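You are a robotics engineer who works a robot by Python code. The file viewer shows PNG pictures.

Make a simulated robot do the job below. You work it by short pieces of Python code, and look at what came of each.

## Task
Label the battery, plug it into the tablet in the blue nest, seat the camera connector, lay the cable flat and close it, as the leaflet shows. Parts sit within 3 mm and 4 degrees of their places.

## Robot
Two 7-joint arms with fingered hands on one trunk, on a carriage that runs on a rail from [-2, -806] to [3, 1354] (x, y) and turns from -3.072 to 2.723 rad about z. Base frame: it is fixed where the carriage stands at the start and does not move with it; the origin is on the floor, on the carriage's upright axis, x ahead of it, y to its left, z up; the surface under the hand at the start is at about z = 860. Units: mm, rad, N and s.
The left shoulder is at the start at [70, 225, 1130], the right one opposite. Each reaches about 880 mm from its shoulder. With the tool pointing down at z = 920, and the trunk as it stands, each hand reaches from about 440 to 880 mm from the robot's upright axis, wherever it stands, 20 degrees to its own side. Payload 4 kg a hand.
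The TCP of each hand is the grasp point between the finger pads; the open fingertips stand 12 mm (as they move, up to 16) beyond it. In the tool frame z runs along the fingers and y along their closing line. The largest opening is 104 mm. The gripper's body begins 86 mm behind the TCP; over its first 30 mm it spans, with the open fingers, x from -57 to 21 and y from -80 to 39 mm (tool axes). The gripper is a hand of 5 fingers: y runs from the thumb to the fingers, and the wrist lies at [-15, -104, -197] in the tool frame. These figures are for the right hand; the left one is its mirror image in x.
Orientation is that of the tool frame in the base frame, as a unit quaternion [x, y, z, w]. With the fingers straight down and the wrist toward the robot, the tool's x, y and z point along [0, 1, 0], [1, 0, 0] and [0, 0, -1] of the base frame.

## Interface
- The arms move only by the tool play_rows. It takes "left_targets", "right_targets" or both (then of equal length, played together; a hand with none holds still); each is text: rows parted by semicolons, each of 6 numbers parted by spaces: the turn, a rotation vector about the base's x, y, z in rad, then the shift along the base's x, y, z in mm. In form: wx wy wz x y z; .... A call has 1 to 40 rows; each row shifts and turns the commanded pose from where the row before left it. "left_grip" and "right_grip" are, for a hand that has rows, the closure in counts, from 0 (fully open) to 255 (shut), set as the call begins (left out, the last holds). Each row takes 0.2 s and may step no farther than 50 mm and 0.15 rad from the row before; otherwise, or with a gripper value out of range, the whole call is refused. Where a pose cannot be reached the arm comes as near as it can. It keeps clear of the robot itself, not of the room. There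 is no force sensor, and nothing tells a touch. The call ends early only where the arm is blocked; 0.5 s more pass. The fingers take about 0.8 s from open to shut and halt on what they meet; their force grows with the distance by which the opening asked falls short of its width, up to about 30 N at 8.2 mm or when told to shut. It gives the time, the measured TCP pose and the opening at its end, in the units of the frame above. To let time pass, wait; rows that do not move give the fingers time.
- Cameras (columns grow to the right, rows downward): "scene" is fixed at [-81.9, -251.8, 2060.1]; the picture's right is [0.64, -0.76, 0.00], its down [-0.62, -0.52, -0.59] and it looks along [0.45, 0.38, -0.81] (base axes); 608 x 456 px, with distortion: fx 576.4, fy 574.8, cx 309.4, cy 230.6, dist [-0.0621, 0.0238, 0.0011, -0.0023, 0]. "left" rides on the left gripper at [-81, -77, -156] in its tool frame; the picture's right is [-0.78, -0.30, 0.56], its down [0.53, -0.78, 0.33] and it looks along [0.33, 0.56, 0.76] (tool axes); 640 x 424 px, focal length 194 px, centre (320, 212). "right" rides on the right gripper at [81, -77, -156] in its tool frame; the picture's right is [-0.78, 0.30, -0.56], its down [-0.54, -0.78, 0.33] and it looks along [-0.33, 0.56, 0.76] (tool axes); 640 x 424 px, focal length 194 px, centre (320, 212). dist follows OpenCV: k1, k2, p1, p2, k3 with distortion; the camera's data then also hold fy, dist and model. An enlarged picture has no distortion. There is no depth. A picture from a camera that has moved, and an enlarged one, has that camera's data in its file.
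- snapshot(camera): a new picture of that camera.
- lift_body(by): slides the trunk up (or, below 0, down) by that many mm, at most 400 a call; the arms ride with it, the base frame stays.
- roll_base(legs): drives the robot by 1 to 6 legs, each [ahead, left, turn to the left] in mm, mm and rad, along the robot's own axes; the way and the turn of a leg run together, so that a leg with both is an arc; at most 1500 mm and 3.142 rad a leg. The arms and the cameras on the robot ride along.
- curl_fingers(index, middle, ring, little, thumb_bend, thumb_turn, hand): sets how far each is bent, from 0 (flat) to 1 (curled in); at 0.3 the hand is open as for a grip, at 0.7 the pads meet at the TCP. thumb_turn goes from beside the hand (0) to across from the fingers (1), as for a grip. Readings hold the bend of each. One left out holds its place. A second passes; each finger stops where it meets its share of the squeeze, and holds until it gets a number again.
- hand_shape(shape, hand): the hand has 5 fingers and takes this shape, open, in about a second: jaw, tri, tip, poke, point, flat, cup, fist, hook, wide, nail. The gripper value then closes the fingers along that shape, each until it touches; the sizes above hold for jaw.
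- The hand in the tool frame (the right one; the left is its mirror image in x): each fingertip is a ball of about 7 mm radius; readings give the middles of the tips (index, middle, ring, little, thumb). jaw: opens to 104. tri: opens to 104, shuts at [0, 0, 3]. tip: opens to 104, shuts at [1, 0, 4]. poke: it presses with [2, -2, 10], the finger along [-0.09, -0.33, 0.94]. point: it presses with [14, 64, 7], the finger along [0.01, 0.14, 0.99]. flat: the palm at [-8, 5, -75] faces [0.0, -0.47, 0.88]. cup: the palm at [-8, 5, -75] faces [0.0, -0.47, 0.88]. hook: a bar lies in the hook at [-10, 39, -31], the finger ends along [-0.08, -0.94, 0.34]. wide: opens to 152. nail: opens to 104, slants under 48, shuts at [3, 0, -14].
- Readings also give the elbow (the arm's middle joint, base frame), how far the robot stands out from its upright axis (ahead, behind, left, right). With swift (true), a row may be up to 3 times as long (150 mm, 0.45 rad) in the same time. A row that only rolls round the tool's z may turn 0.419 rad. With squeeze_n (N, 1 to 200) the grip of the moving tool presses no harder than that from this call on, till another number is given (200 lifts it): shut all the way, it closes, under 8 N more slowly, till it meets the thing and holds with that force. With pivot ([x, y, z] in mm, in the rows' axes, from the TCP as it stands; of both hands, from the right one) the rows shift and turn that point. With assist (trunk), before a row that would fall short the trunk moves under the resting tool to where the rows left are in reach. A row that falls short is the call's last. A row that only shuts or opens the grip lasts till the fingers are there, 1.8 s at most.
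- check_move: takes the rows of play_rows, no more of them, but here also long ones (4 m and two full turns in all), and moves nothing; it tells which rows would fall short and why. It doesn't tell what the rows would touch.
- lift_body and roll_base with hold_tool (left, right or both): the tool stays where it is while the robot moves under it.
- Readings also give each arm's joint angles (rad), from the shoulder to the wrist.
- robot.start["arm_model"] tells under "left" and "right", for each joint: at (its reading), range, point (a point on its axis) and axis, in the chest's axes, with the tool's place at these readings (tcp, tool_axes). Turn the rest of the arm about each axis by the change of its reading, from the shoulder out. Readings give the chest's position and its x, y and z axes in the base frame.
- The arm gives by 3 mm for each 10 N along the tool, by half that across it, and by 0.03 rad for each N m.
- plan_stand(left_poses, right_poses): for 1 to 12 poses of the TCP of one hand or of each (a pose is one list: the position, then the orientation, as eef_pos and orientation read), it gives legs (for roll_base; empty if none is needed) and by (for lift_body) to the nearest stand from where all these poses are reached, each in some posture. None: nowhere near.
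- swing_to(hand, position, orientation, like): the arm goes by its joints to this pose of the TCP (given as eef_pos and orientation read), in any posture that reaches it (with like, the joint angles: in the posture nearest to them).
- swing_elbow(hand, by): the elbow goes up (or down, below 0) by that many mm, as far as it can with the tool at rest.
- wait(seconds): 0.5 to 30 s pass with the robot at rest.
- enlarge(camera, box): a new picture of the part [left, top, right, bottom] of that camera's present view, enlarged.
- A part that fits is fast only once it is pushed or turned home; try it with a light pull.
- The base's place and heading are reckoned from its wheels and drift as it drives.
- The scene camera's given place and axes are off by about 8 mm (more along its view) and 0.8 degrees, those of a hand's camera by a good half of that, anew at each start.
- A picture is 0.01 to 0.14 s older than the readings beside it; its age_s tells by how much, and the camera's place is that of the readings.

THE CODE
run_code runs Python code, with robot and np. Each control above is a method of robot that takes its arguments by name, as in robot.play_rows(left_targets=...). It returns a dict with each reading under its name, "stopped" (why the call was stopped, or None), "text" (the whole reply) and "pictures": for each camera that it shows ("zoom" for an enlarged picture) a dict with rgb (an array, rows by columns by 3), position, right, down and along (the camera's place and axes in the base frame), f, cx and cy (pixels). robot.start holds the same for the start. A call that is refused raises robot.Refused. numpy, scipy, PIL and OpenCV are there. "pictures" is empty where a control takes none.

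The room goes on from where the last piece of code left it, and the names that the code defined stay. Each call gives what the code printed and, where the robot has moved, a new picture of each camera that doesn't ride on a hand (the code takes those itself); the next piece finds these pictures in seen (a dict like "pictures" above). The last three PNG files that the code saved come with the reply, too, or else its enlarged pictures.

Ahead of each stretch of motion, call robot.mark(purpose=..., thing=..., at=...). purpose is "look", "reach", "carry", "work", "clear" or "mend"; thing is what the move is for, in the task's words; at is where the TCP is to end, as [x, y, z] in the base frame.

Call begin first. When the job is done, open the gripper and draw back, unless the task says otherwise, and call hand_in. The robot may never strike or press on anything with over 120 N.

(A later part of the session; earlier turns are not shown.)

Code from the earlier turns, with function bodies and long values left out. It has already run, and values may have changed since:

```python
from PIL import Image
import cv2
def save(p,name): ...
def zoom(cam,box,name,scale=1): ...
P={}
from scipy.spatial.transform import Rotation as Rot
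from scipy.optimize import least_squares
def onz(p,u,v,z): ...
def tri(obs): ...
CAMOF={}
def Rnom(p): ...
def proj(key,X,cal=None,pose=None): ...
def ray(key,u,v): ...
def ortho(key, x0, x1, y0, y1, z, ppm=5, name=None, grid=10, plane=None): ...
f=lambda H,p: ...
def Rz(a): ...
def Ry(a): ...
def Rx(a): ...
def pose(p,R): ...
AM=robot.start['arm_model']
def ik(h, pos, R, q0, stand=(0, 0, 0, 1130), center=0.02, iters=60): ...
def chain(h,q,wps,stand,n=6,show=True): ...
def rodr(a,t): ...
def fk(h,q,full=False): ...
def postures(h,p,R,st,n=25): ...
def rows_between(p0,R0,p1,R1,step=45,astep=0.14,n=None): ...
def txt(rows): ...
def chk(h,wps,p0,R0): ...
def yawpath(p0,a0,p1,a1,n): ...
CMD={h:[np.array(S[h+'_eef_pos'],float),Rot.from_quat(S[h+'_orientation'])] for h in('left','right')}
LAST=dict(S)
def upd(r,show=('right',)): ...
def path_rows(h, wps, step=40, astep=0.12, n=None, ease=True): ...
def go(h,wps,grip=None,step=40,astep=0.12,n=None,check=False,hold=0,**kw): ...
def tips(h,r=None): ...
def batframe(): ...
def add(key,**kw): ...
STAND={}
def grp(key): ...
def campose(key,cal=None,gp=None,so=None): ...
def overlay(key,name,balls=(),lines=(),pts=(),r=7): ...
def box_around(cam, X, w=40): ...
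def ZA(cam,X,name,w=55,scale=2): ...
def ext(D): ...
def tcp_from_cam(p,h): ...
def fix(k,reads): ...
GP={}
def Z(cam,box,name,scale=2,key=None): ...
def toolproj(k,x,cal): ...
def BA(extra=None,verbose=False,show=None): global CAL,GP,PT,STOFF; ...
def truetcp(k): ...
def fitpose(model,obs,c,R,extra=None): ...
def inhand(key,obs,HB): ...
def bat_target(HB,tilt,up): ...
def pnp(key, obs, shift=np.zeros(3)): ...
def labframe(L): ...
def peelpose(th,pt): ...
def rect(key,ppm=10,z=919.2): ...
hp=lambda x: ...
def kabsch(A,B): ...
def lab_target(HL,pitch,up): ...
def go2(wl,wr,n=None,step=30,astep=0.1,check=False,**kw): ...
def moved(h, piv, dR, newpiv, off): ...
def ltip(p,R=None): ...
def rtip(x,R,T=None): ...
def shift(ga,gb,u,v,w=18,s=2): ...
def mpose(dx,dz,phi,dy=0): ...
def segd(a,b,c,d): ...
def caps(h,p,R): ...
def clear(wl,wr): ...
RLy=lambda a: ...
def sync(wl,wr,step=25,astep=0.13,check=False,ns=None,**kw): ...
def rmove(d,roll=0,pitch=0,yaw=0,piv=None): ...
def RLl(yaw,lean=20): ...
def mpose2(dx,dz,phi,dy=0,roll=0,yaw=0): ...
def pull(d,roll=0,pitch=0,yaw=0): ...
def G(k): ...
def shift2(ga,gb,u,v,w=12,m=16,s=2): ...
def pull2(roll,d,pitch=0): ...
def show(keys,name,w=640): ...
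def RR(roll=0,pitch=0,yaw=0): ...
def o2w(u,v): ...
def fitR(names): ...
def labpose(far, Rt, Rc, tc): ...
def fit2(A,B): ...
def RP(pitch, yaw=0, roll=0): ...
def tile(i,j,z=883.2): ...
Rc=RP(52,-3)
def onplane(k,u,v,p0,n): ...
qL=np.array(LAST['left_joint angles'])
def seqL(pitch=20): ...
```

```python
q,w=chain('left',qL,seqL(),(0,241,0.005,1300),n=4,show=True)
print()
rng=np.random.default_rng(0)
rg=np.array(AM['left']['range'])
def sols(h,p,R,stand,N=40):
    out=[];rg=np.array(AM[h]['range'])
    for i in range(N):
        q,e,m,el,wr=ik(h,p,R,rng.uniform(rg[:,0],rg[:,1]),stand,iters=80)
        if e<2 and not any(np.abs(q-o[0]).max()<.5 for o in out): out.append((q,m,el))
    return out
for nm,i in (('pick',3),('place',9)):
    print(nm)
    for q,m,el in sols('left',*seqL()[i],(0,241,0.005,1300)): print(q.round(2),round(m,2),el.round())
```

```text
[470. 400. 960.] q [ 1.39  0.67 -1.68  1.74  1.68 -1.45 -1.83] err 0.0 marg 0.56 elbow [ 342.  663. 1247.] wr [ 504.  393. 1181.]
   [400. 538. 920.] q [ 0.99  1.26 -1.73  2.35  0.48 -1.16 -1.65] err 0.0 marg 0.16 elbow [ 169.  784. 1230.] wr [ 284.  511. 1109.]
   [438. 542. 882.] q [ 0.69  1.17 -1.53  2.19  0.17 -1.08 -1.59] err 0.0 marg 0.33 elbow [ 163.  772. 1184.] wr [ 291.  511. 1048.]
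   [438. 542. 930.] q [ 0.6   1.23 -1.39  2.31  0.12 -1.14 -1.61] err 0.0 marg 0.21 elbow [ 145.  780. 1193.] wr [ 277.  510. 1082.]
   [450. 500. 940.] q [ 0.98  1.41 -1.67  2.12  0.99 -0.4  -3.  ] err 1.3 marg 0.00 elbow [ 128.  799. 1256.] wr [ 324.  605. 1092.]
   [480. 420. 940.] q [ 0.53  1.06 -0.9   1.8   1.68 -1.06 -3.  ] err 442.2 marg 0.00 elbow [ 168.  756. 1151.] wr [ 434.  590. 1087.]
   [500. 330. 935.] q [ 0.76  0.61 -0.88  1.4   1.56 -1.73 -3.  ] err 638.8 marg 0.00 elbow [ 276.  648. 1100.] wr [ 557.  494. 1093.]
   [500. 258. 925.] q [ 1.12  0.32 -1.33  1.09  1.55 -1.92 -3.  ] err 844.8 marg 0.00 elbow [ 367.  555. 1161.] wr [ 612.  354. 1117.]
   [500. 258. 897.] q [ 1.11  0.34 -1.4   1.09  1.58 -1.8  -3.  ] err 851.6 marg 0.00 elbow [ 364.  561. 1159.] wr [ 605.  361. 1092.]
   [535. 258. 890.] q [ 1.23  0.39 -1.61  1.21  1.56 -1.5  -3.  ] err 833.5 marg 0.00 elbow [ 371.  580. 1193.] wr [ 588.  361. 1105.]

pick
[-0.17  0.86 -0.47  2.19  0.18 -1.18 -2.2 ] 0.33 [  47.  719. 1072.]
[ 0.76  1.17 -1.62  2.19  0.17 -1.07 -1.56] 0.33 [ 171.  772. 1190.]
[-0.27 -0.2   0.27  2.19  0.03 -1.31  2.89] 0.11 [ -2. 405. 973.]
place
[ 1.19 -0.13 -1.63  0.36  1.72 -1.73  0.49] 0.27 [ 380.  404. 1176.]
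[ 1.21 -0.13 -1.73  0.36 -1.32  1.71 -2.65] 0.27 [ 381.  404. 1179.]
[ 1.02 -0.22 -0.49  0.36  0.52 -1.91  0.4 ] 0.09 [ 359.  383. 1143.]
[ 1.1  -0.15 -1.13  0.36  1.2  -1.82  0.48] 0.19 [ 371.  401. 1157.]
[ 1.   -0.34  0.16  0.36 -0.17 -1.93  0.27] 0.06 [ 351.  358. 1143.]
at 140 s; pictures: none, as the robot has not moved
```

```python
def seqP(pitch=20):
    return [(CMD['left'][0],CMD['left'][1]),(np.array([470,400,960.]),RP(70,15)),(np.array([400,538,920.]),RP(pitch+10,6)),(np.array([438,542,882.]),RP(pitch,6)),(np.array([438,542,930.]),RP(pitch-3,6)),
      (np.array([455,520,940.]),RP(pitch-3,45)),(np.array([475,470,940.]),RP(pitch-3,90)),(np.array([490,380,935.]),RP(pitch-3,135)),(np.array([500,258,925.]),RP(pitch-3,180)),(np.array([500,258,897.]),RP(pitch,180)),(np.array([535,258,890.]),RP(pitch+15,180))]
for y in [241,150,80]:
  for z in [1230,1280,1330,1380]:
    q,w=chain('left',qL,seqP(),(0,y,0.005,z),n=4,show=False);print(y,z,np.round(w,2),q.round(2))
q,w=chain('left',qL,seqP(),(0,241,0.005,1300),n=4,show=True)
```

```text
241 1230 [0.   0.02] [ 1.37  0.09 -1.67  0.86  1.71 -1.58  0.76]
241 1280 [0.   0.09] [ 1.26  0.04 -1.61  0.74  1.6  -1.55  0.7 ]
241 1330 [9.6 0. ] [ 1.14 -0.05 -1.48  0.54  1.43 -1.52  0.58]
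241 1380 [34.46  0.  ] [ 1.07 -0.18 -1.38  0.24  1.31 -1.44  0.42]
150 1230 [0.   0.12] [ 1.39  0.32 -1.71  1.03  1.73 -1.56  0.7 ]
150 1280 [0.   0.12] [ 1.29  0.28 -1.66  0.93  1.64 -1.52  0.65]
150 1330 [0.   0.14] [ 1.18  0.21 -1.59  0.78  1.54 -1.49  0.57]
150 1380 [13.32  0.  ] [ 1.06  0.1  -1.42  0.55  1.36 -1.47  0.44]
80 1230 [0.   0.13] [ 1.4   0.46 -1.72  1.09  1.73 -1.56  0.61]
80 1280 [0.   0.16] [ 1.29  0.42 -1.67  0.99  1.65 -1.52  0.56]
80 1330 [0.   0.17] [ 1.18  0.35 -1.6   0.85  1.56 -1.48  0.49]
80 1380 [1.52 0.09] [ 1.06  0.25 -1.44  0.64  1.39 -1.47  0.38]
   [470. 400. 960.] q [ 1.39  0.67 -1.68  1.74  1.68 -1.45 -1.83] err 0.0 marg 0.56 elbow [ 342.  663. 1247.] wr [ 504.  393. 1181.]
   [400. 538. 920.] q [ 0.99  1.26 -1.73  2.35  0.48 -1.16 -1.65] err 0.0 marg 0.16 elbow [ 169.  784. 1230.] wr [ 284.  511. 1109.]
   [438. 542. 882.] q [ 0.69  1.17 -1.53  2.19  0.17 -1.08 -1.59] err 0.0 marg 0.33 elbow [ 163.  772. 1184.] wr [ 291.  511. 1048.]
   [438. 542. 930.] q [ 0.63  1.23 -1.39  2.31  0.18 -1.15 -1.64] err 0.0 marg 0.21 elbow [ 147.  781. 1195.] wr [ 282.  511. 1088.]
   [455. 520. 940.] q [ 0.76  0.8  -1.35  2.13  0.34 -1.82 -1.15] err 0.0 marg 0.19 elbow [ 244.  698. 1121.] wr [ 354.  398. 1098.]
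   [475. 470. 940.] q [ 1.32  0.42 -1.84  1.58  1.12 -1.81 -0.32] err 0.0 marg 0.20 elbow [ 375.  588. 1215.] wr [ 490.  312. 1098.]
   [490. 380. 935.] q [ 1.36  0.1  -1.92  0.9   1.65 -1.78  0.04] err 0.0 marg 0.23 elbow [ 400.  482. 1221.] wr [ 612.  279. 1093.]
   [500. 258. 925.] q [ 1.23 -0.14 -1.63  0.34  1.75 -1.8   0.49] err 0.0 marg 0.20 elbow [ 383.  402. 1186.] wr [ 658.  273. 1083.]
   [500. 258. 897.] q [ 1.18 -0.13 -1.56  0.36  1.65 -1.74  0.49] err 0.0 marg 0.27 elbow [ 379.  405. 1173.] wr [ 650.  273. 1063.]
   [535. 258. 890.] q [ 1.22  0.01 -1.57  0.68  1.55 -1.54  0.66] err 0.0 marg 0.42 elbow [ 388.  453. 1181.] wr [ 637.  273. 1089.]
at 140 s; pictures: none, as the robot has not moved
```

```python
ZA('right',np.array([425,450,878.]),'r64n',w=45); ZA('scene',np.array([425,460,878.]),'s64n',w=30); ZA('left',np.array([445,425,878.]),'l64n',w=50)
```

```text
at 140 s; pictures: r64n.png, s64n.png, l64n.png
```

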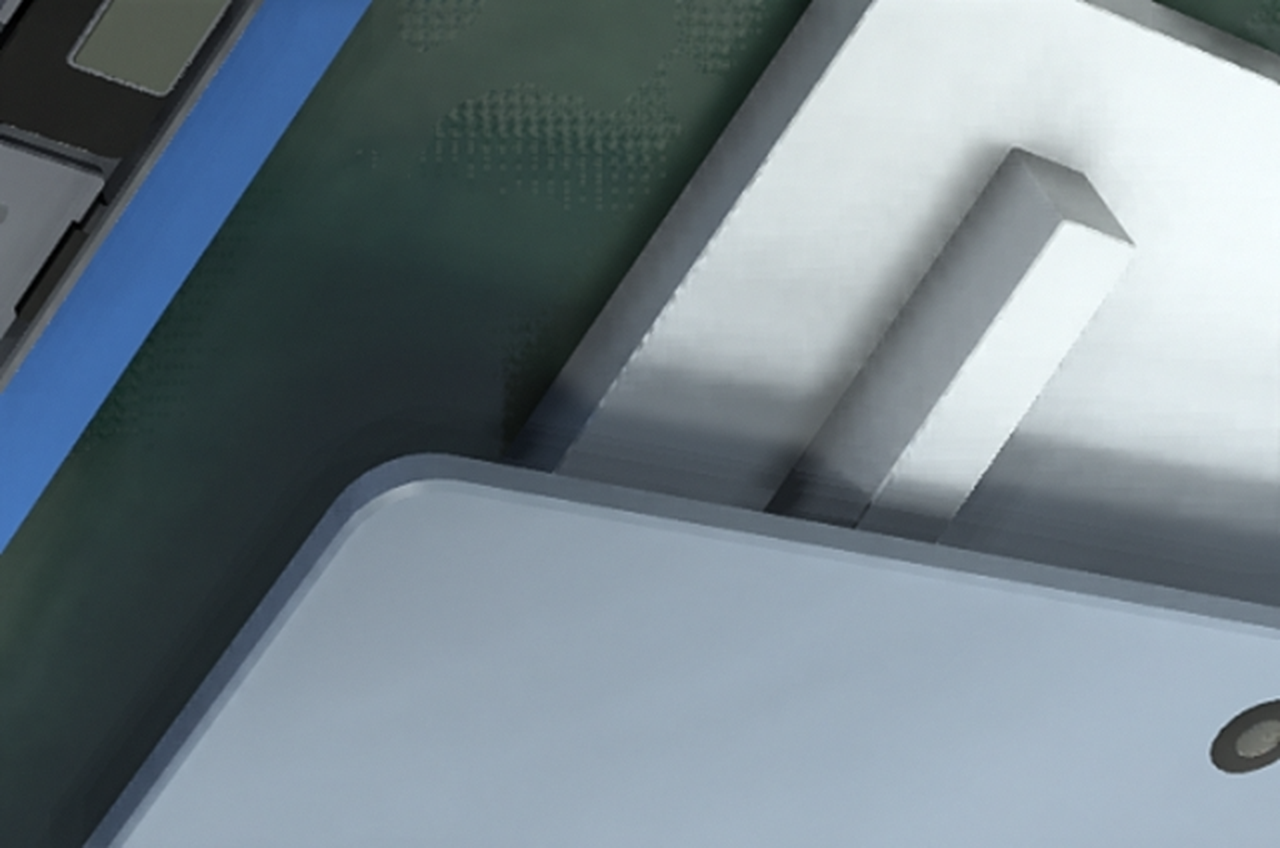

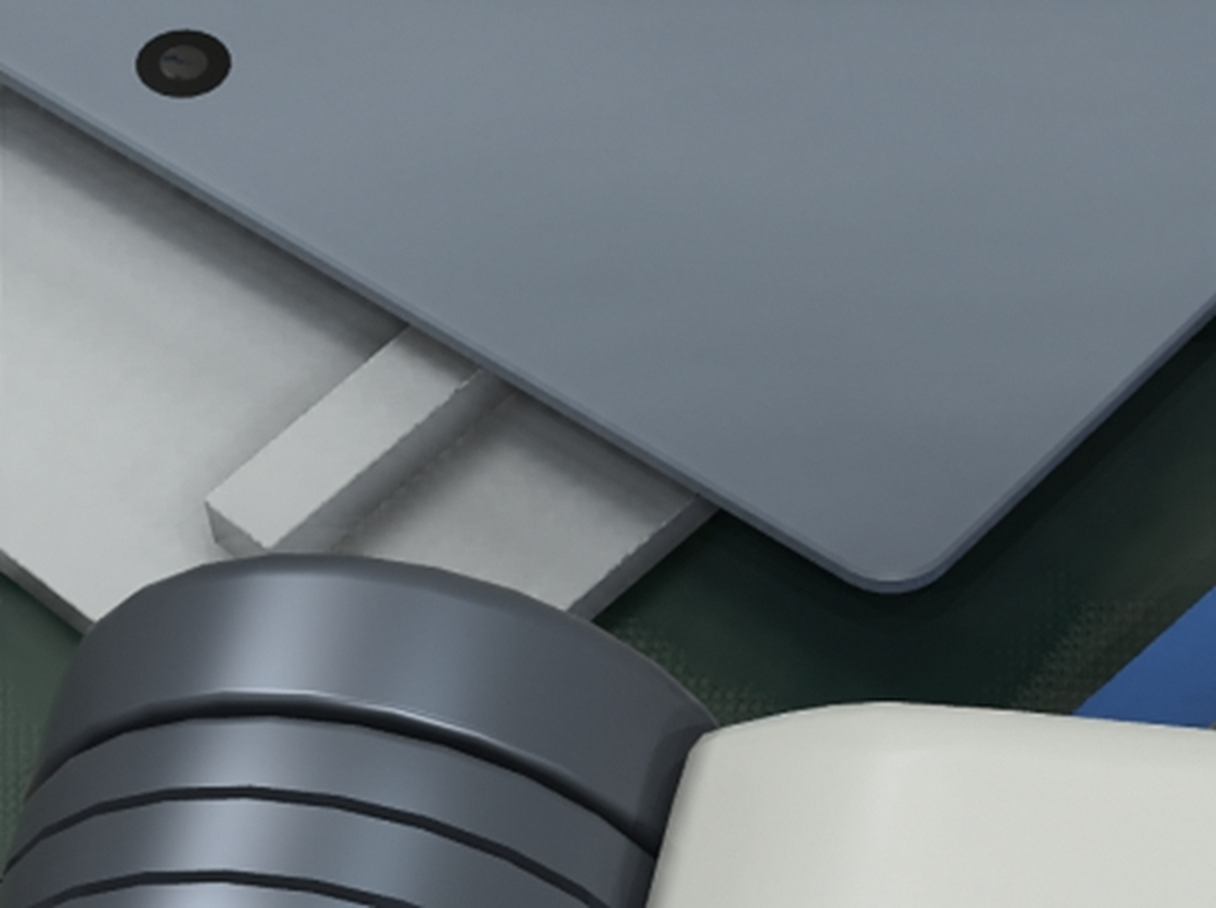

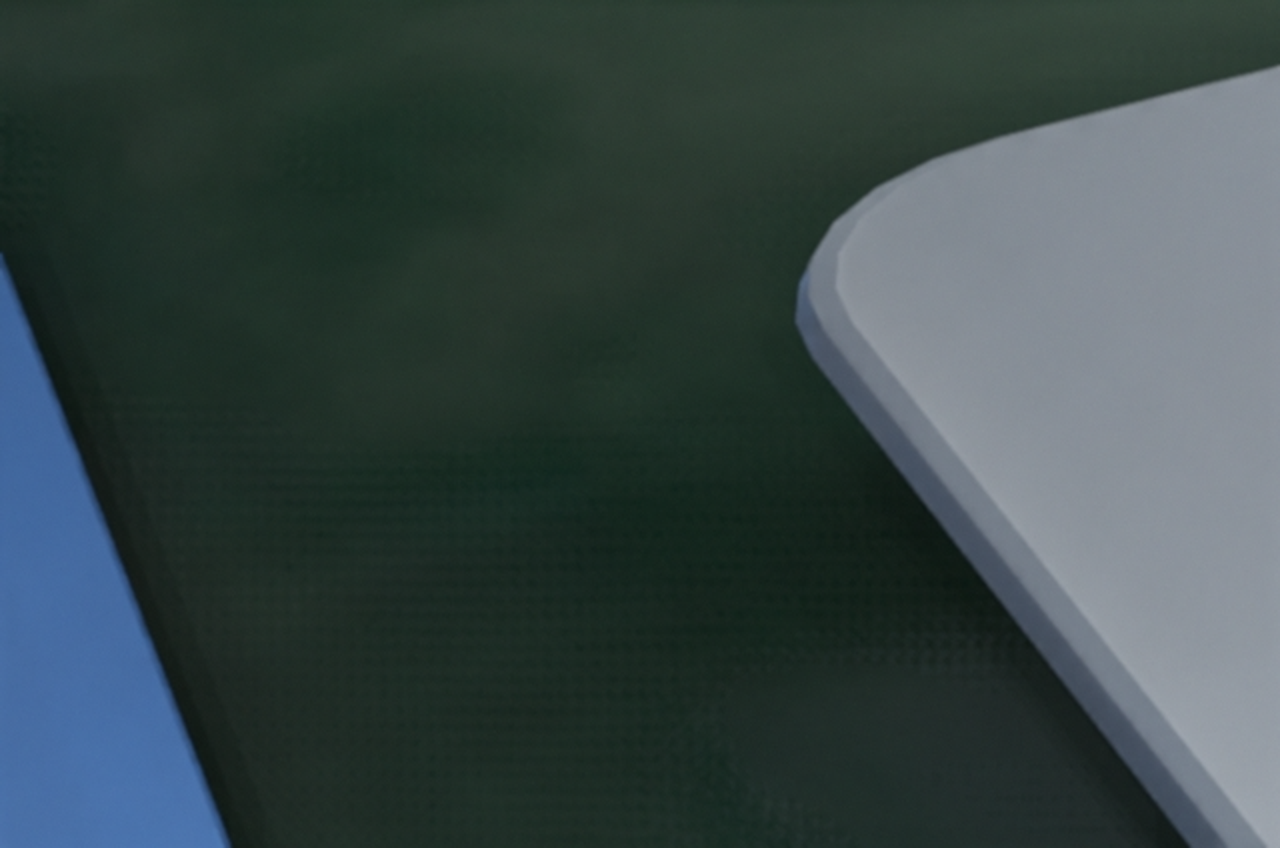

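```python
from scipy.ndimage import map_coordinates, gaussian_filter
def outline(Wd=157,L=240,rc=8,ds=6):
    pts=[];ns=[]
    a,b=Wd/2,L/2
    for sx,sy,a0 in ((1,1,0),(-1,1,90),(-1,-1,180),(1,-1,270)):
        for t in np.radians(a0+np.array([15,45,75])):
            n=np.array([np.cos(t),np.sin(t)]);pts.append(np.array([sx*(a-rc),sy*(b-rc)])+rc*n);ns.append(n)
    for s in (1,-1):
        for y in np.linspace(-110,110,int(220/ds)): pts.append([s*a,y*(b-10)/110]);ns.append([s,0])
        for x in np.linspace(-68,68,int(136/ds)): pts.append([x*(a-10)/68,s*b]);ns.append([0,s])
    return np.array(pts,float),np.array(ns,float)
def covsil(key,c,R,dims,pose=None):
    # silhouette points + image normals ; c = centre of underside
    Wd,L,rc,t=dims;p,n=outline(Wd,L,rc);n3=np.c_[n,0*n[:,0]];p3=np.c_[p,0*p[:,0]];tg=np.c_[-n[:,1],n[:,0],0*n[:,0]]
    pr=[p3,p3+[0,0,t-.8],p3-0.9*n3+[0,0,t]]
    pose=pose or campose(key)
    U=np.array([proj(key,c+R.apply(x),pose=pose) for x in pr])
    T=proj(key,c+R.apply(p3+tg),pose=pose)-U[0];N=np.c_[T[:,1],-T[:,0]];N/=np.linalg.norm(N,axis=1)[:,None]
    s=np.sign(((proj(key,c+R.apply(p3+n3),pose=pose)-U[0])*N).sum(1));N*=s[:,None]
    k=(U*N).sum(2).argmax(0)
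    return U[k,np.arange(len(k))],N
def lab(key):
    if '_lab' not in P[key]: P[key]['_lab']=gaussian_filter(cv2.cvtColor(np.asarray(P[key]['rgb']).astype(np.float32)/255,cv2.COLOR_RGB2Lab),(.6,.6,0))
    return P[key]['_lab']
def findedges(key,U,N,w=10,thr=1.2,mask=None):
    s=P[key].get('scale',1);im=lab(key);H,W=im.shape[:2];ts=np.arange(-w,w+.01,.5);out=np.full(len(U),np.nan)
    for i,(u,n) in enumerate(zip(U,N)):
        tg=np.array([-n[1],n[0]]);xy=(u+ts[:,None,None]*n+np.array([-3,0,3])[None,:,None]*tg)/s-.5
        if xy.min()<1 or xy[...,0].max()>W-2 or xy[...,1].max()>H-2 or not np.isfinite(xy).all(): continue
        if mask is not None and not mask(u): continue
        pr=np.stack([map_coordinates(im[...,c],[xy[...,1],xy[...,0]],order=1).mean(1) for c in range(3)],1)*[.6,1.5,1.5]
        g=np.linalg.norm(pr[4:]-pr[:-4],axis=1)/2;tt=ts[2:-2]
        pk=[j for j in range(1,len(g)-1) if g[j]>=g[j-1] and g[j]>=g[j+1] and g[j]>max(thr,.45*g.max())]
        if pk:
            j=pk[-1];ww=np.clip(g[max(j-3,0):j+4]-.6*g[j],0,None);out[i]=(tt[max(j-3,0):j+4]*ww).sum()/ww.sum()
    return out
def covpose(x): return np.array(x[:3]),Rz(x[3])*Ry(x[4])*Rx(x[5])
def fitcov(keys,x0,dims,ws=(14,7,4),freedims=False,masks={},prior=None):
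    x=np.r_[x0,dims]
    for w in ws:
        E={}
        for k in keys:
            U,N=covsil(k,*covpose(x),x[6:]);d=findedges(k,U,N,w*(2 if P[k]['f']>900 and CAMOF[k]!='scene' else 1),mask=masks.get(k));E[k]=(U+d[:,None]*N,N,np.isfinite(d))
        def f(x,split=False):
            r=[]
            for k in keys:
                U,N=covsil(k,*covpose(x),x[6:]);e,n,ok=E[k];mm=np.linalg.norm(campose(k)[0]-x[:3])/P[k]['f']/P[k].get('scale',1)
                r.append(((U-e)*n).sum(1)[ok]*mm/.3)
            if split: return r
            return np.r_[np.concatenate(r),(x[6:]-dims)/(np.array([2,2,2,.3]) if freedims else .01),(prior(x) if prior else [])]
        x=least_squares(f,x,loss='cauchy',f_scale=1.5).x
    print(np.round(x,2),{k:(len(r),round(float(np.median(np.abs(r)))*.3,2)) for k,r in zip(keys,f(x,True))})
    return x
def drawcov(key,x,name):
    s=P[key].get('scale',1);im=Image.fromarray(np.asarray(P[key]['rgb']).astype(np.uint8));im=np.array(im.resize((im.width*s,im.height*s),Image.LANCZOS))
    U,N=covsil(key,*covpose(x),x[6:])
    for u in U:
        if np.abs(u).max()<5000: cv2.circle(im,tuple(np.round(u-.5).astype(int)),2,(255,0,0),-1)
    Image.fromarray(im).save(name+'.png')
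GP[grp('r64v')]=GP[grp('r58w')];GP[grp('r64n')]=GP[grp('r58w')];print(GP[grp('r58w')],GP[grp('l31_cov')])
x0=np.array([496,549,869.5,6.2,7.5,0.5])
xc=fitcov(['s17_cov','l19_cov','l31_cov','r64v','l64v'],x0,np.array([157,240,8,3.]),freedims=True)
for k in ['s17_cov','l19_cov','r64v']: drawcov(k,xc,'d_'+k)
```

```text
[ 0.    0.   -0.   -0.14 -0.53  0.1 ] [ 0.   -0.   -0.    0.66 -1.91 -0.59]
[496.39 546.17 871.75   6.61   7.54   0.98 161.01 241.3    8.74   2.71] {'s17_cov': (126, 0.12), 'l19_cov': (121, 0.21), 'l31_cov': (53, 0.32), 'r64v': (68, 0.09), 'l64v': (3, 0.33)}
at 140 s; pictures: d_s17_cov.png, d_l19_cov.png, d_r64v.png
```

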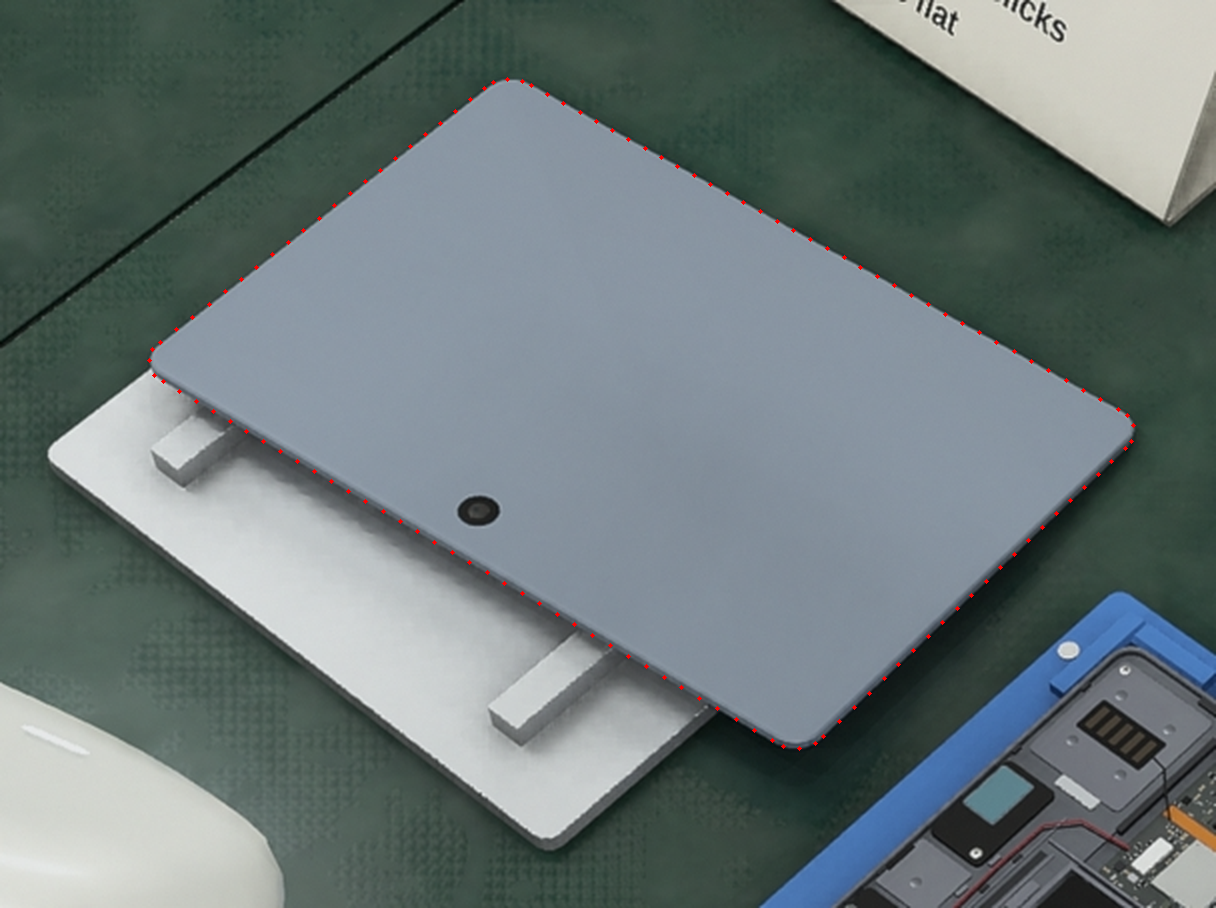

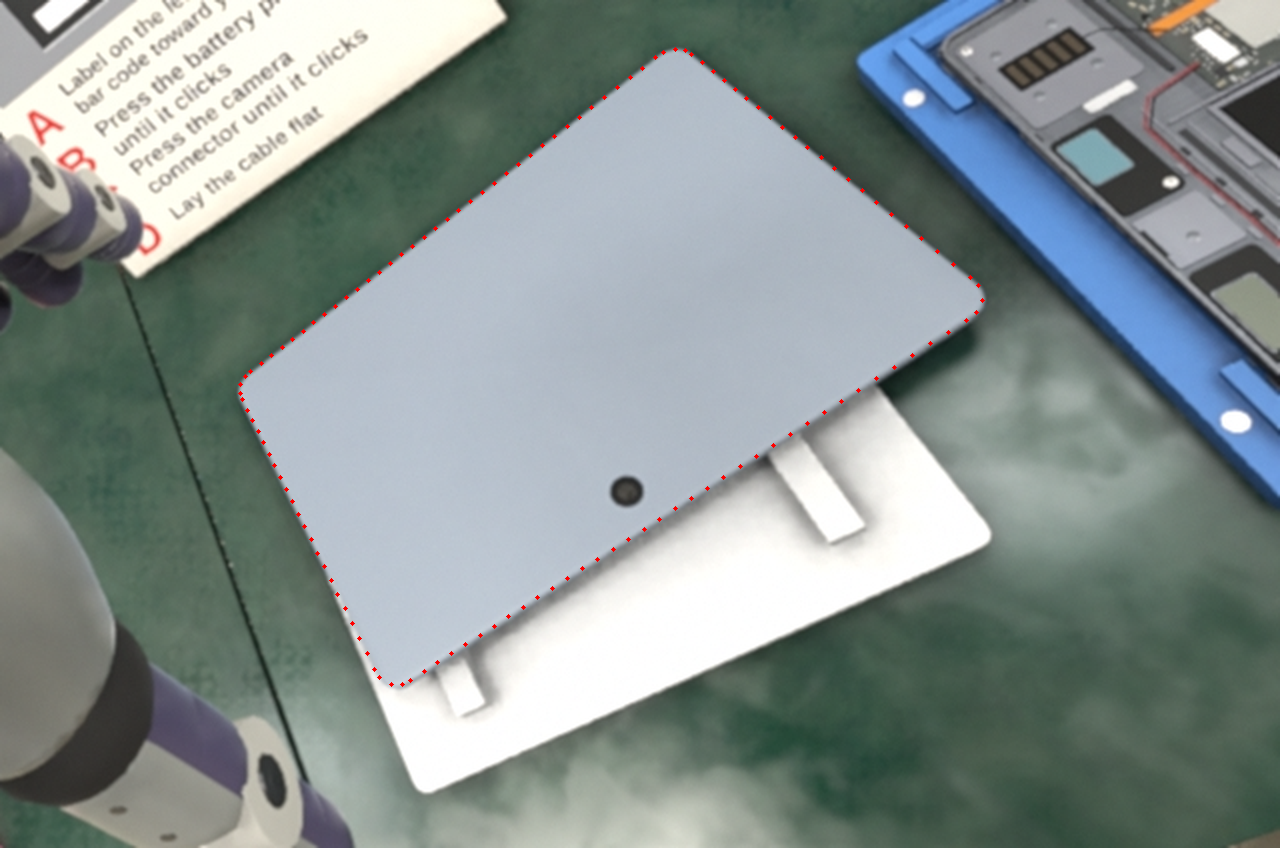

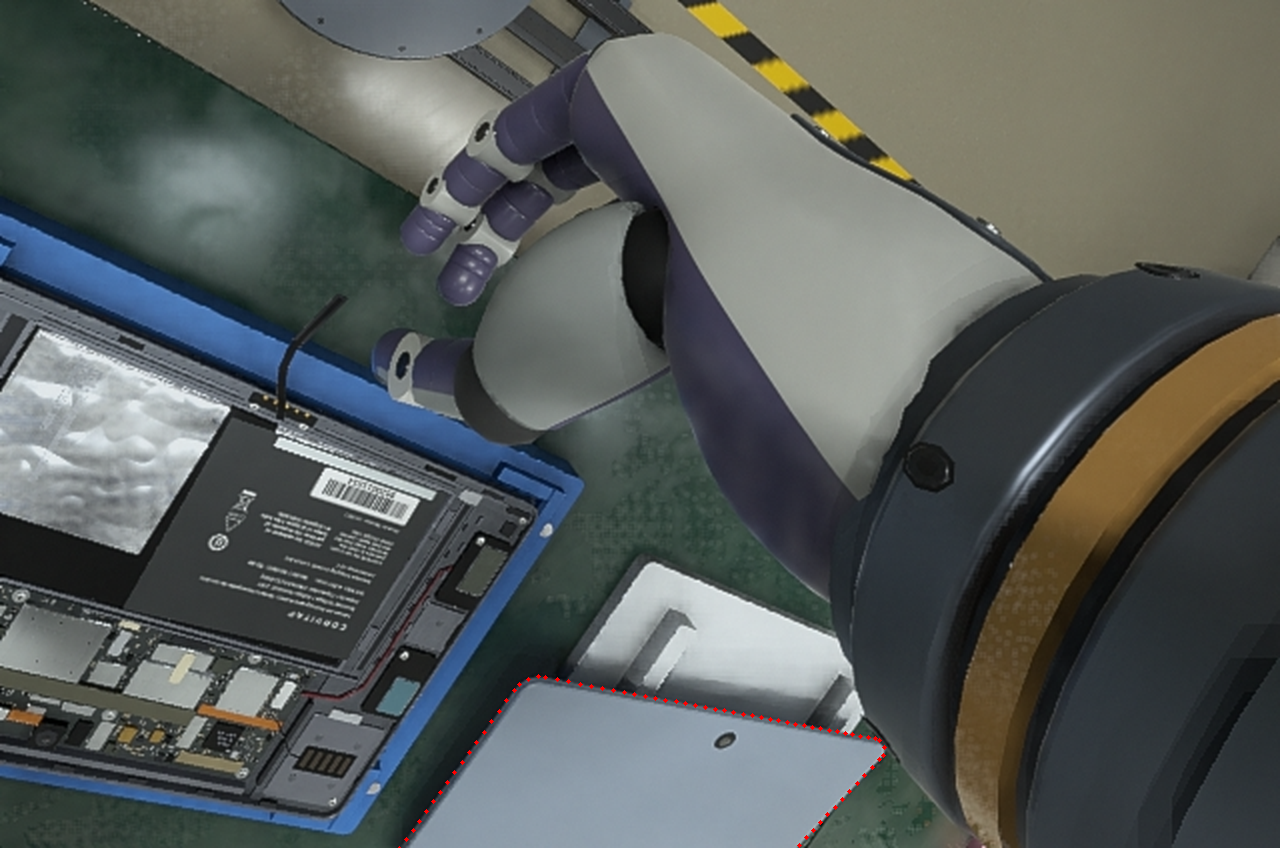

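```python
Rr=Rot.from_quat(LAST['right_orientation']);pr=np.array(LAST['right_eef_pos'])
print(LAST['right_bend'],LAST['right_fingertips'])
GP[grp('r64k')]=GP[grp('r58w')]
ZA('right',tips('right')[0]+[-15,0,15],'r64f',w=75)
for nm,o in dict(DIP=[('r64k',818,205),('s64k',388,633)],PIP=[('r64k',883,131),('s64k',318,675)]).items():
    x,e=tri(o);print(nm,Rr.inv().apply(x-pr),e)
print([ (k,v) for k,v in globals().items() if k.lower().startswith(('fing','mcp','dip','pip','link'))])
```

```text
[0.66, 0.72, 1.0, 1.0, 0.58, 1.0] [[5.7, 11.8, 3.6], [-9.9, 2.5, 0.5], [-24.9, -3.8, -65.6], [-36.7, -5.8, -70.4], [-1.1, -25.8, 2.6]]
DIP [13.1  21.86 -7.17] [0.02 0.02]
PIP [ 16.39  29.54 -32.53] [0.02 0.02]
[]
at 140 s; pictures: r64f.png
```

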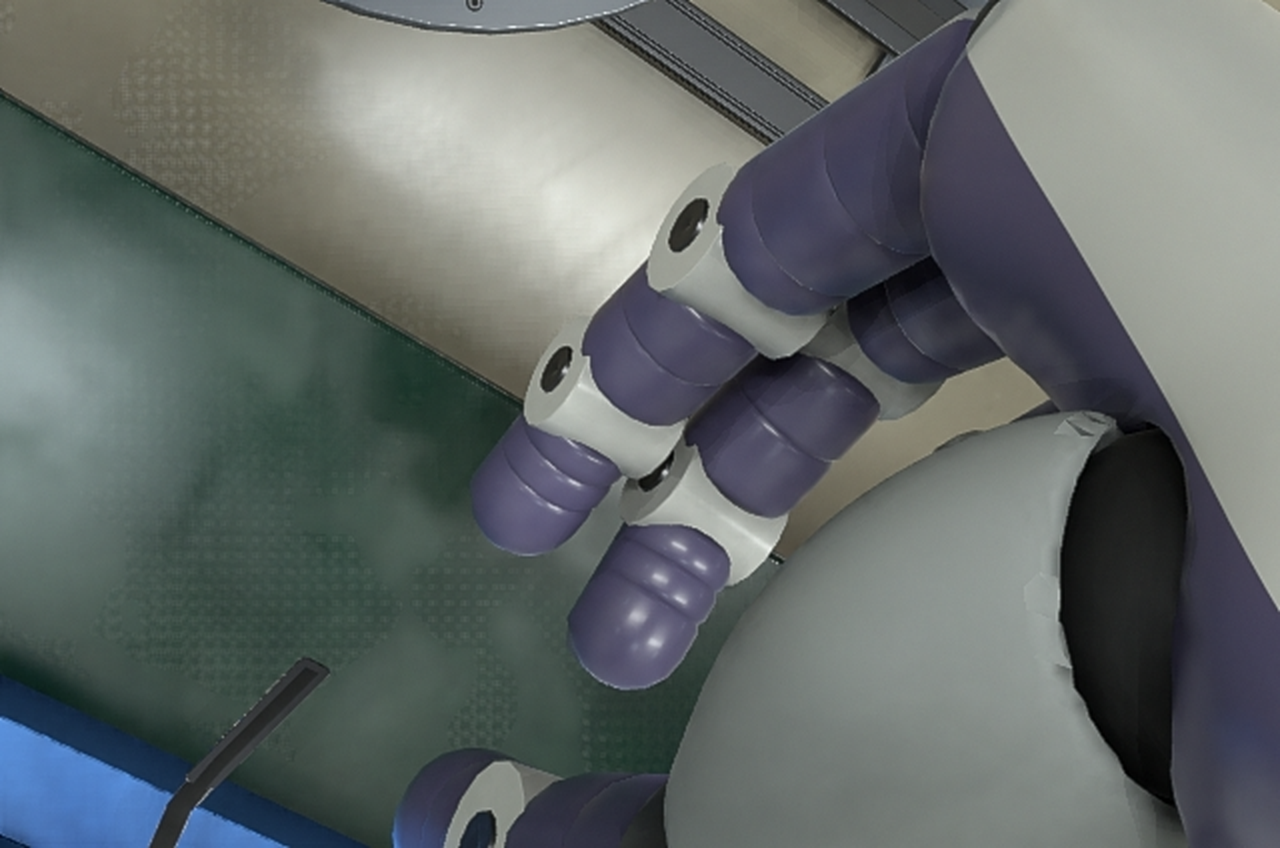

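```python
def onx(key,u,v,x,h='right'):
    Rt=Rot.from_matrix(P[key]['Rt']);t=P[key]['tcp'];o,d=ray(key,u,v);o=Rt.inv().apply(o-t);d=Rt.inv().apply(d);return o+d*(x-o[0])/d[0]
for nm,u,v,xs in [('tip',527,500,(5,5.7,6.5)),('DIPpin',557,368,(13,14.5,16)),('PIPpin',688,224,(15,16.5,18)),('mtip',632,627,(-10,-11)),('mDIPpin',655,472,(-1,-2.5)),('thIP',478,832,(8,10))]:
    print(nm,[onx('r64f',u,v,x).round(1) for x in xs])
ZA('left',np.array([280,275,920.]),'l64f',w=50)
ZA('scene',np.array([275,265,915.]),'s64f',w=25)
```

```text
tip [array([ 5. , 14.2,  8. ]), array([ 5.7, 13.3,  6.4]), array([ 6.5, 12.3,  4.7])]
DIPpin [array([13. , 24.3, -4.4]), array([14.5, 22. , -7.8]), array([ 16. ,  19.6, -11.2])]
PIPpin [array([ 15. ,  33.5, -28.4]), array([ 16.5,  30.9, -31.4]), array([ 18. ,  28.2, -34.3])]
mtip [array([-10. ,   2.8,   0.3]), array([-11. ,   3.8,   2. ])]
mDIPpin [array([-1. , 16.3, -9.7]), array([-2.5, 18.1, -7. ])]
thIP [array([  8. , -32.6, -14.5]), array([ 10. , -34. , -18.4])]
at 140 s; pictures: l64f.png, s64f.png
```

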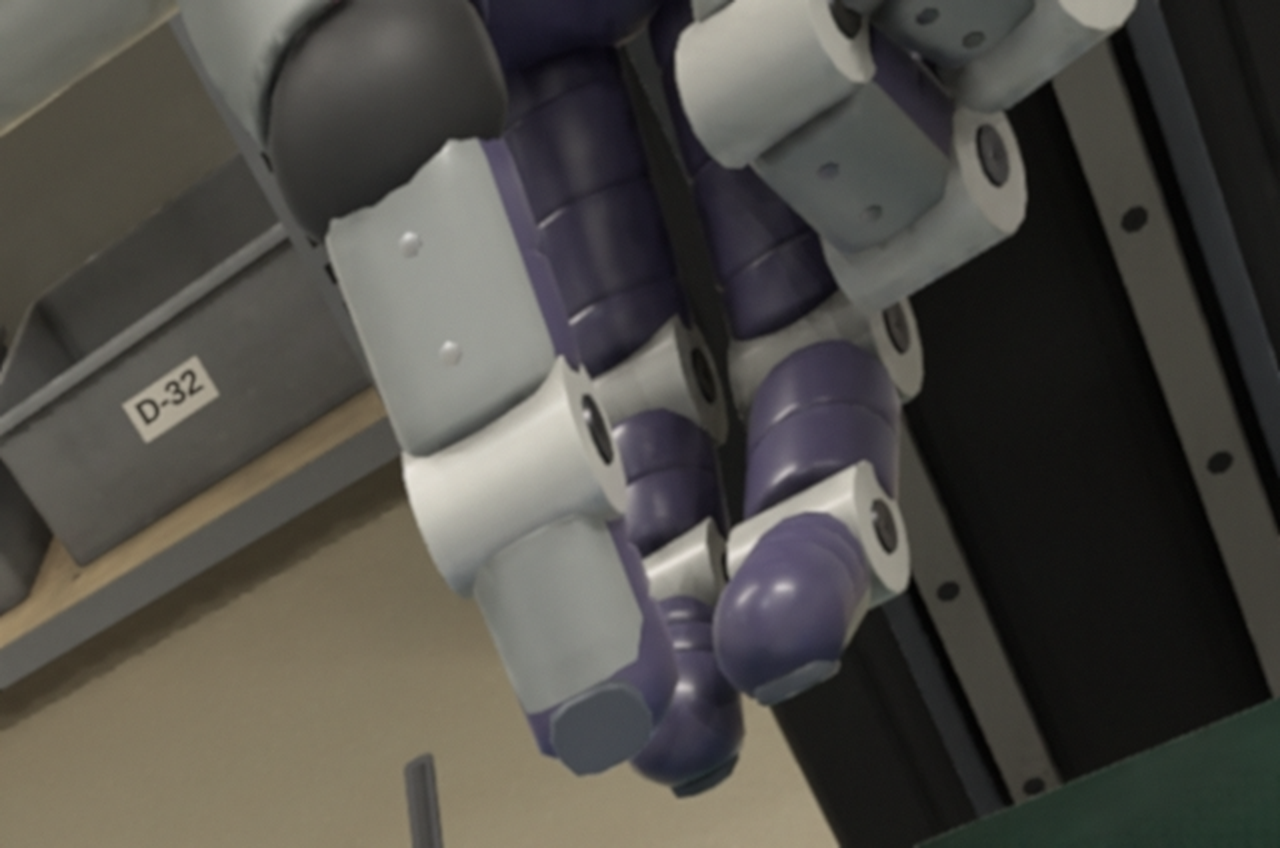

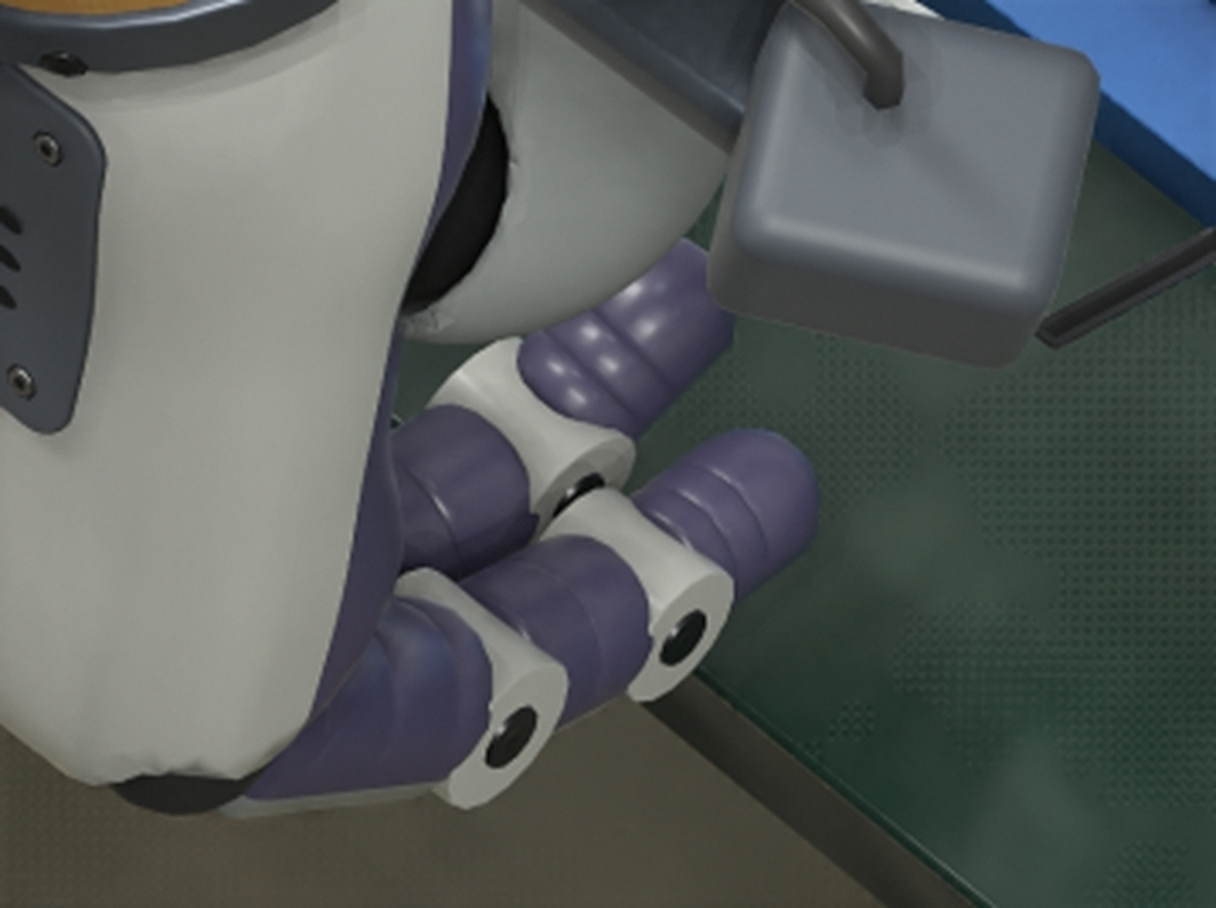

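```python
Rt=Rot.from_matrix(P['r64f']['Rt']);tt=P['r64f']['tcp']
GP[grp('l64f')]=np.array([0,0,0,-.5,-2,.5])
def joint(ua,ub,wd):
    def f(x): 
        a=tt+Rt.apply([x[0]+wd/2,x[1],x[2]]);b=tt+Rt.apply([x[0]-wd/2,x[1],x[2]])
        return np.r_[proj('r64f',a)-ua,proj('l64f',b)-ub]
    s=least_squares(f,[5,15,-10]);return s.x.round(1),s.fun.round(1)
print('itip',joint((527,500),(685,725),0));print('iDIP',joint((557,368),(718,552),17));print('iPIP',joint((688,224),(703,372),19))
print('mtip',joint((632,627),(785,628),0));print('mDIP',joint((655,472),(882,525),17));print('thIP',joint((478,832),(597,428),19))
```

```text
itip (array([ 6.7, 12.1,  4.6]), array([-1.5, -0.2,  0.9, -0.9]))
iDIP (array([  8.9,  18.1, -12.9]), array([-5.8, -0.8,  3.5, -3.7]))
iPIP (array([  9.8,  27.5, -34.3]), array([-10.8,  -1.8,   6.4,  -7.8]))
mtip (array([-9.7,  2.8,  0.8]), array([-4.6, -0.6,  2.2, -2.8]))
mDIP (array([-9.3, 17. , -7.6]), array([-10.3,  -1.7,   5.1,  -6.3]))
thIP (array([  0.8, -33.9, -17.9]), array([-5. , -0.8,  3.1, -3.3]))
at 140 s; pictures: none, as the robot has not moved
```

```python
def seqP(pitch=21):
    return [(CMD['left'][0],CMD['left'][1]),(np.array([480,480,960.]),RP(65,10)),(np.array([395,535,895.]),RP(pitch+4,6)),(np.array([436,540,888.]),RP(pitch,6)),(np.array([436,540,935.]),RP(pitch-3,6)),
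      (np.array([450,490,945.]),RP(pitch-3,45)),(np.array([465,410,945.]),RP(pitch-3,90)),(np.array([485,330,940.]),RP(pitch-3,135)),(np.array([500,258,925.]),RP(pitch,180)),(np.array([500,258,903.]),RP(pitch,180)),(np.array([535,258,898.]),RP(pitch+8,180))]
for y in [241,160,100,40]:
  for z in [1230,1280,1330]:
    q,w=chain('left',qL,seqP(),(0,y,0.005,z),n=4,show=False);print(y,z,np.round(w,2),q.round(2))
q,w=chain('left',qL,seqP(),(0,100,0.005,1290),n=4,show=True)
print(robot.plan_stand(left_poses=[list(map(float,np.r_[p,R.as_quat()])) for p,R in seqP()[2:]])['text'])
```

```text
241 1230 [0.   0.03] [ 1.36  0.01 -1.66  0.68  1.77 -1.68  0.66]
241 1280 [0.   0.07] [ 1.26 -0.06 -1.59  0.51  1.65 -1.65  0.57]
241 1330 [5.48 0.  ] [ 1.17 -0.28 -1.41  0.03  1.41 -1.59  0.31]
160 1230 [0.   0.11] [ 1.39  0.23 -1.71  0.87  1.8  -1.65  0.63]
160 1280 [0.   0.09] [ 1.28  0.17 -1.66  0.74  1.71 -1.62  0.56]
160 1330 [0.   0.09] [ 1.18  0.08 -1.58  0.54  1.59 -1.59  0.45]
100 1230 [0.  0.1] [ 1.4   0.35 -1.74  0.93  1.8  -1.65  0.56]
100 1280 [0.   0.11] [ 1.29  0.3  -1.68  0.82  1.71 -1.61  0.5 ]
100 1330 [0.   0.13] [ 1.19  0.22 -1.61  0.64  1.61 -1.58  0.41]
40 1230 [0.  0.1] [ 1.41  0.46 -1.75  0.95  1.79 -1.65  0.47]
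40 1280 [0.   0.14] [ 1.3   0.41 -1.69  0.84  1.71 -1.62  0.42]
40 1330 [0.   0.16] [ 1.19  0.33 -1.61  0.66  1.61 -1.58  0.33]
   [480. 480. 960.] q [ 1.39  1.14 -1.65  1.72  1.6  -1.49 -2.39] err 0.0 marg 0.52 elbow [ 226.  626. 1259.] wr [ 494.  467. 1183.]
   [395. 535. 895.] q [ 0.8   1.59 -1.64  2.18  0.4  -0.68 -1.81] err 0.0 marg 0.34 elbow [  76.  666. 1279.] wr [ 263.  506. 1073.]
   [436. 540. 888.] q [ 0.63  1.5  -1.43  2.07  0.35 -0.65 -1.79] err 0.0 marg 0.44 elbow [  95.  663. 1257.] wr [ 292.  510. 1056.]
   [436. 540. 935.] q [ 0.55  1.6  -1.29  2.17  0.36 -0.67 -1.79] err 0.0 marg 0.34 elbow [  77.  666. 1284.] wr [ 283.  509. 1095.]
   [450. 490. 945.] q [ 0.67  1.14 -1.2   2.18  0.42 -1.56 -1.28] err 0.0 marg 0.33 elbow [ 171.  627. 1170.] wr [ 351.  370. 1105.]
   [465. 410. 945.] q [ 1.23  0.67 -1.68  1.74  0.98 -1.86 -0.45] err 0.0 marg 0.15 elbow [ 329.  523. 1195.] wr [ 480.  255. 1105.]
   [485. 330. 940.] q [ 1.42  0.35 -1.94  1.14  1.62 -1.75  0.02] err 0.0 marg 0.26 elbow [ 389.  426. 1235.] wr [ 605.  231. 1100.]
   [500. 258. 925.] q [ 1.32  0.33 -1.76  0.89  1.85 -1.69  0.54] err 0.0 marg 0.32 elbow [ 385.  420. 1206.] wr [ 647.  273. 1093.]
   [500. 258. 903.] q [ 1.27  0.31 -1.72  0.83  1.8  -1.68  0.51] err 0.0 marg 0.32 elbow [ 383.  411. 1189.] wr [ 647.  273. 1071.]
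   [535. 258. 898.] q [ 1.27  0.29 -1.67  0.79  1.7  -1.61  0.49] err 0.0 marg 0.40 elbow [ 385.  406. 1191.] wr [ 657.  273. 1085.]
legs: [[-0.8, -157.9, 0.0], [0.0, 0.0, -0.262]]
by: 0.0
at 140 s; pictures: scene
```

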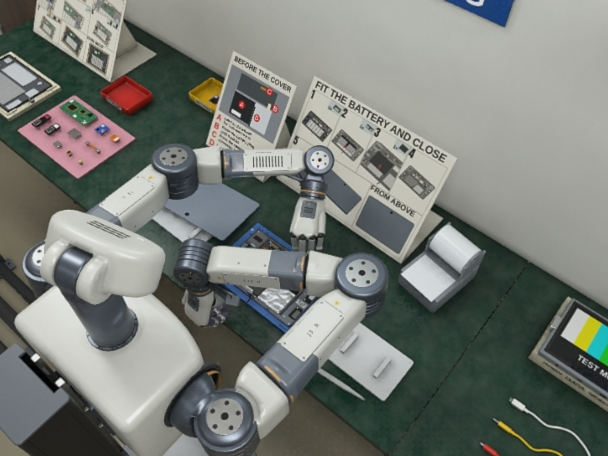

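```python
TP=np.array([2.3,-0.1,3.])
Hc=np.array([368.5,246.2,878.6])
def arcp(a,r=52,off=7.8):
    a=np.radians(a);return Hc+r*np.array([-np.cos(a),0,np.sin(a)])+off*np.array([-np.sin(a),0,-np.cos(a)])
wl=[(np.array([500,290,945.]),RP(100,26)),(np.array([470,480,950.]),RP(65,10))]
wr=[rtip((303,256,895),Rc,TP),rtip(arcp(22),Rc,TP)]
print(arcp(22),arcp(30),arcp(180))
for a,b in zip(wl,wr): print(clear(a,b))
arc=[rtip(arcp(a),RP(52+(a-22)/158*26,-3),TP) for a in (40,58,76,94,112,130,148,165,176)]
print(clear(wl[-1],arc[-1]))
go('left',wl,check=True); go('right',wr+arc,step=16,check=True)
```

```text
[317.36 246.2  890.85] [319.57 246.2  897.85] [420.5 246.2 886.4]
[(138, 'idx2', 'th2'), (140, 'idx', 'th2'), (149, 'idx2', 'th')]
[(164, 'palmB', 'wr'), (168, 'lit', 'wr'), (176, 'palmB', 'palmB')]
[(111, 'palmB', 'palmB'), (114, 'lit', 'palmB'), (114, 'palmB', 'wr')]
9 rows: every row is in reach
left fingertips at the last pose, as now bent (base frame): [[470.0, 482.0, 947.0], [455.0, 468.0, 994.0], [457.0, 452.0, 1003.0], [459.0, 440.0, 1009.0], [454.0, 483.0, 988.0]]
12 rows: every row is in reach
right fingertips at the last pose, as now bent (base frame): [[408.0, 243.0, 886.0], [418.0, 259.0, 892.0], [410.0, 274.0, 958.0], [412.0, 286.0, 962.0], [445.0, 248.0, 896.0]]
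at 140 s; pictures: scene
```

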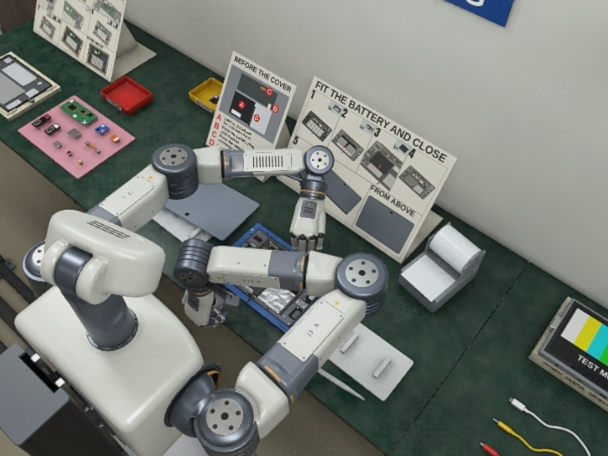

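```python
robot.mark(purpose='reach',thing='cable',at=[float(v) for v in wr[-1][0]])
r=upd(robot.hand_shape(shape='poke',hand='right'))
r=go2(wl,wr,step=42,astep=0.13)
print(tips('right')[0])
ZA('right',np.array([322,246,897.]),'r65k',w=60); ZA('scene',np.array([325,246,897.]),'s65k',w=30); ZA('left',np.array([325,246,897.]),'l65k',w=45)
```

```text
right t 141.6 pos [294.5 269.7 902.1] err [ 0.  -2.   1.5] rerr deg [0.   0.13 0.26] gap 0.0 
  q [ 1.6   0.09 -1.61  2.23 -1.58  1.53  2.19] bend [0.67, 0.9, 0.92, 0.91, 1.0, 0.92] 
  tips [[3.1, 4.9, 4.0], [-9.5, -4.6, -43.2], [-23.7, -6.6, -50.7], [-39.7, -8.9, -54.2], [12.1, -0.3, -37.0]]
left t 143.7 pos [469.5 480.2 950.7] err [-0.5  0.2  0.7] rerr deg [ 0.1  -0.16 -0.26] gap 0.0 
  q [ 1.7   0.91 -1.61  1.9   1.85 -1.68 -1.97] bend [0.71, 0.93, 0.95, 0.96, 1.0, 1.0] 
  tips [[-2.4, 0.7, 2.9], [8.8, -3.7, -47.2], [25.7, -7.6, -54.6], [36.5, -8.2, -60.8], [-6.0, -2.5, -40.7]]
right t 143.7 pos [315.1 248.1 892.6] err [-0.76 -1.8   1.15] rerr deg [-0.1   0.03  0.31] gap 0.0 
  q [ 1.58  0.18 -1.65  2.24 -1.63  1.51  2.11] bend [0.71, 0.93, 0.95, 0.96, 1.0, 1.0] 
  tips [[3.1, 0.9, 3.6], [-8.6, -3.5, -47.4], [-24.9, -6.3, -55.6], [-37.5, -9.9, -61.1], [5.8, -3.6, -41.4]]
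[316.46 244.93 889.21]
at 144 s; pictures: scene, r65k.png, s65k.png, l65k.png
```

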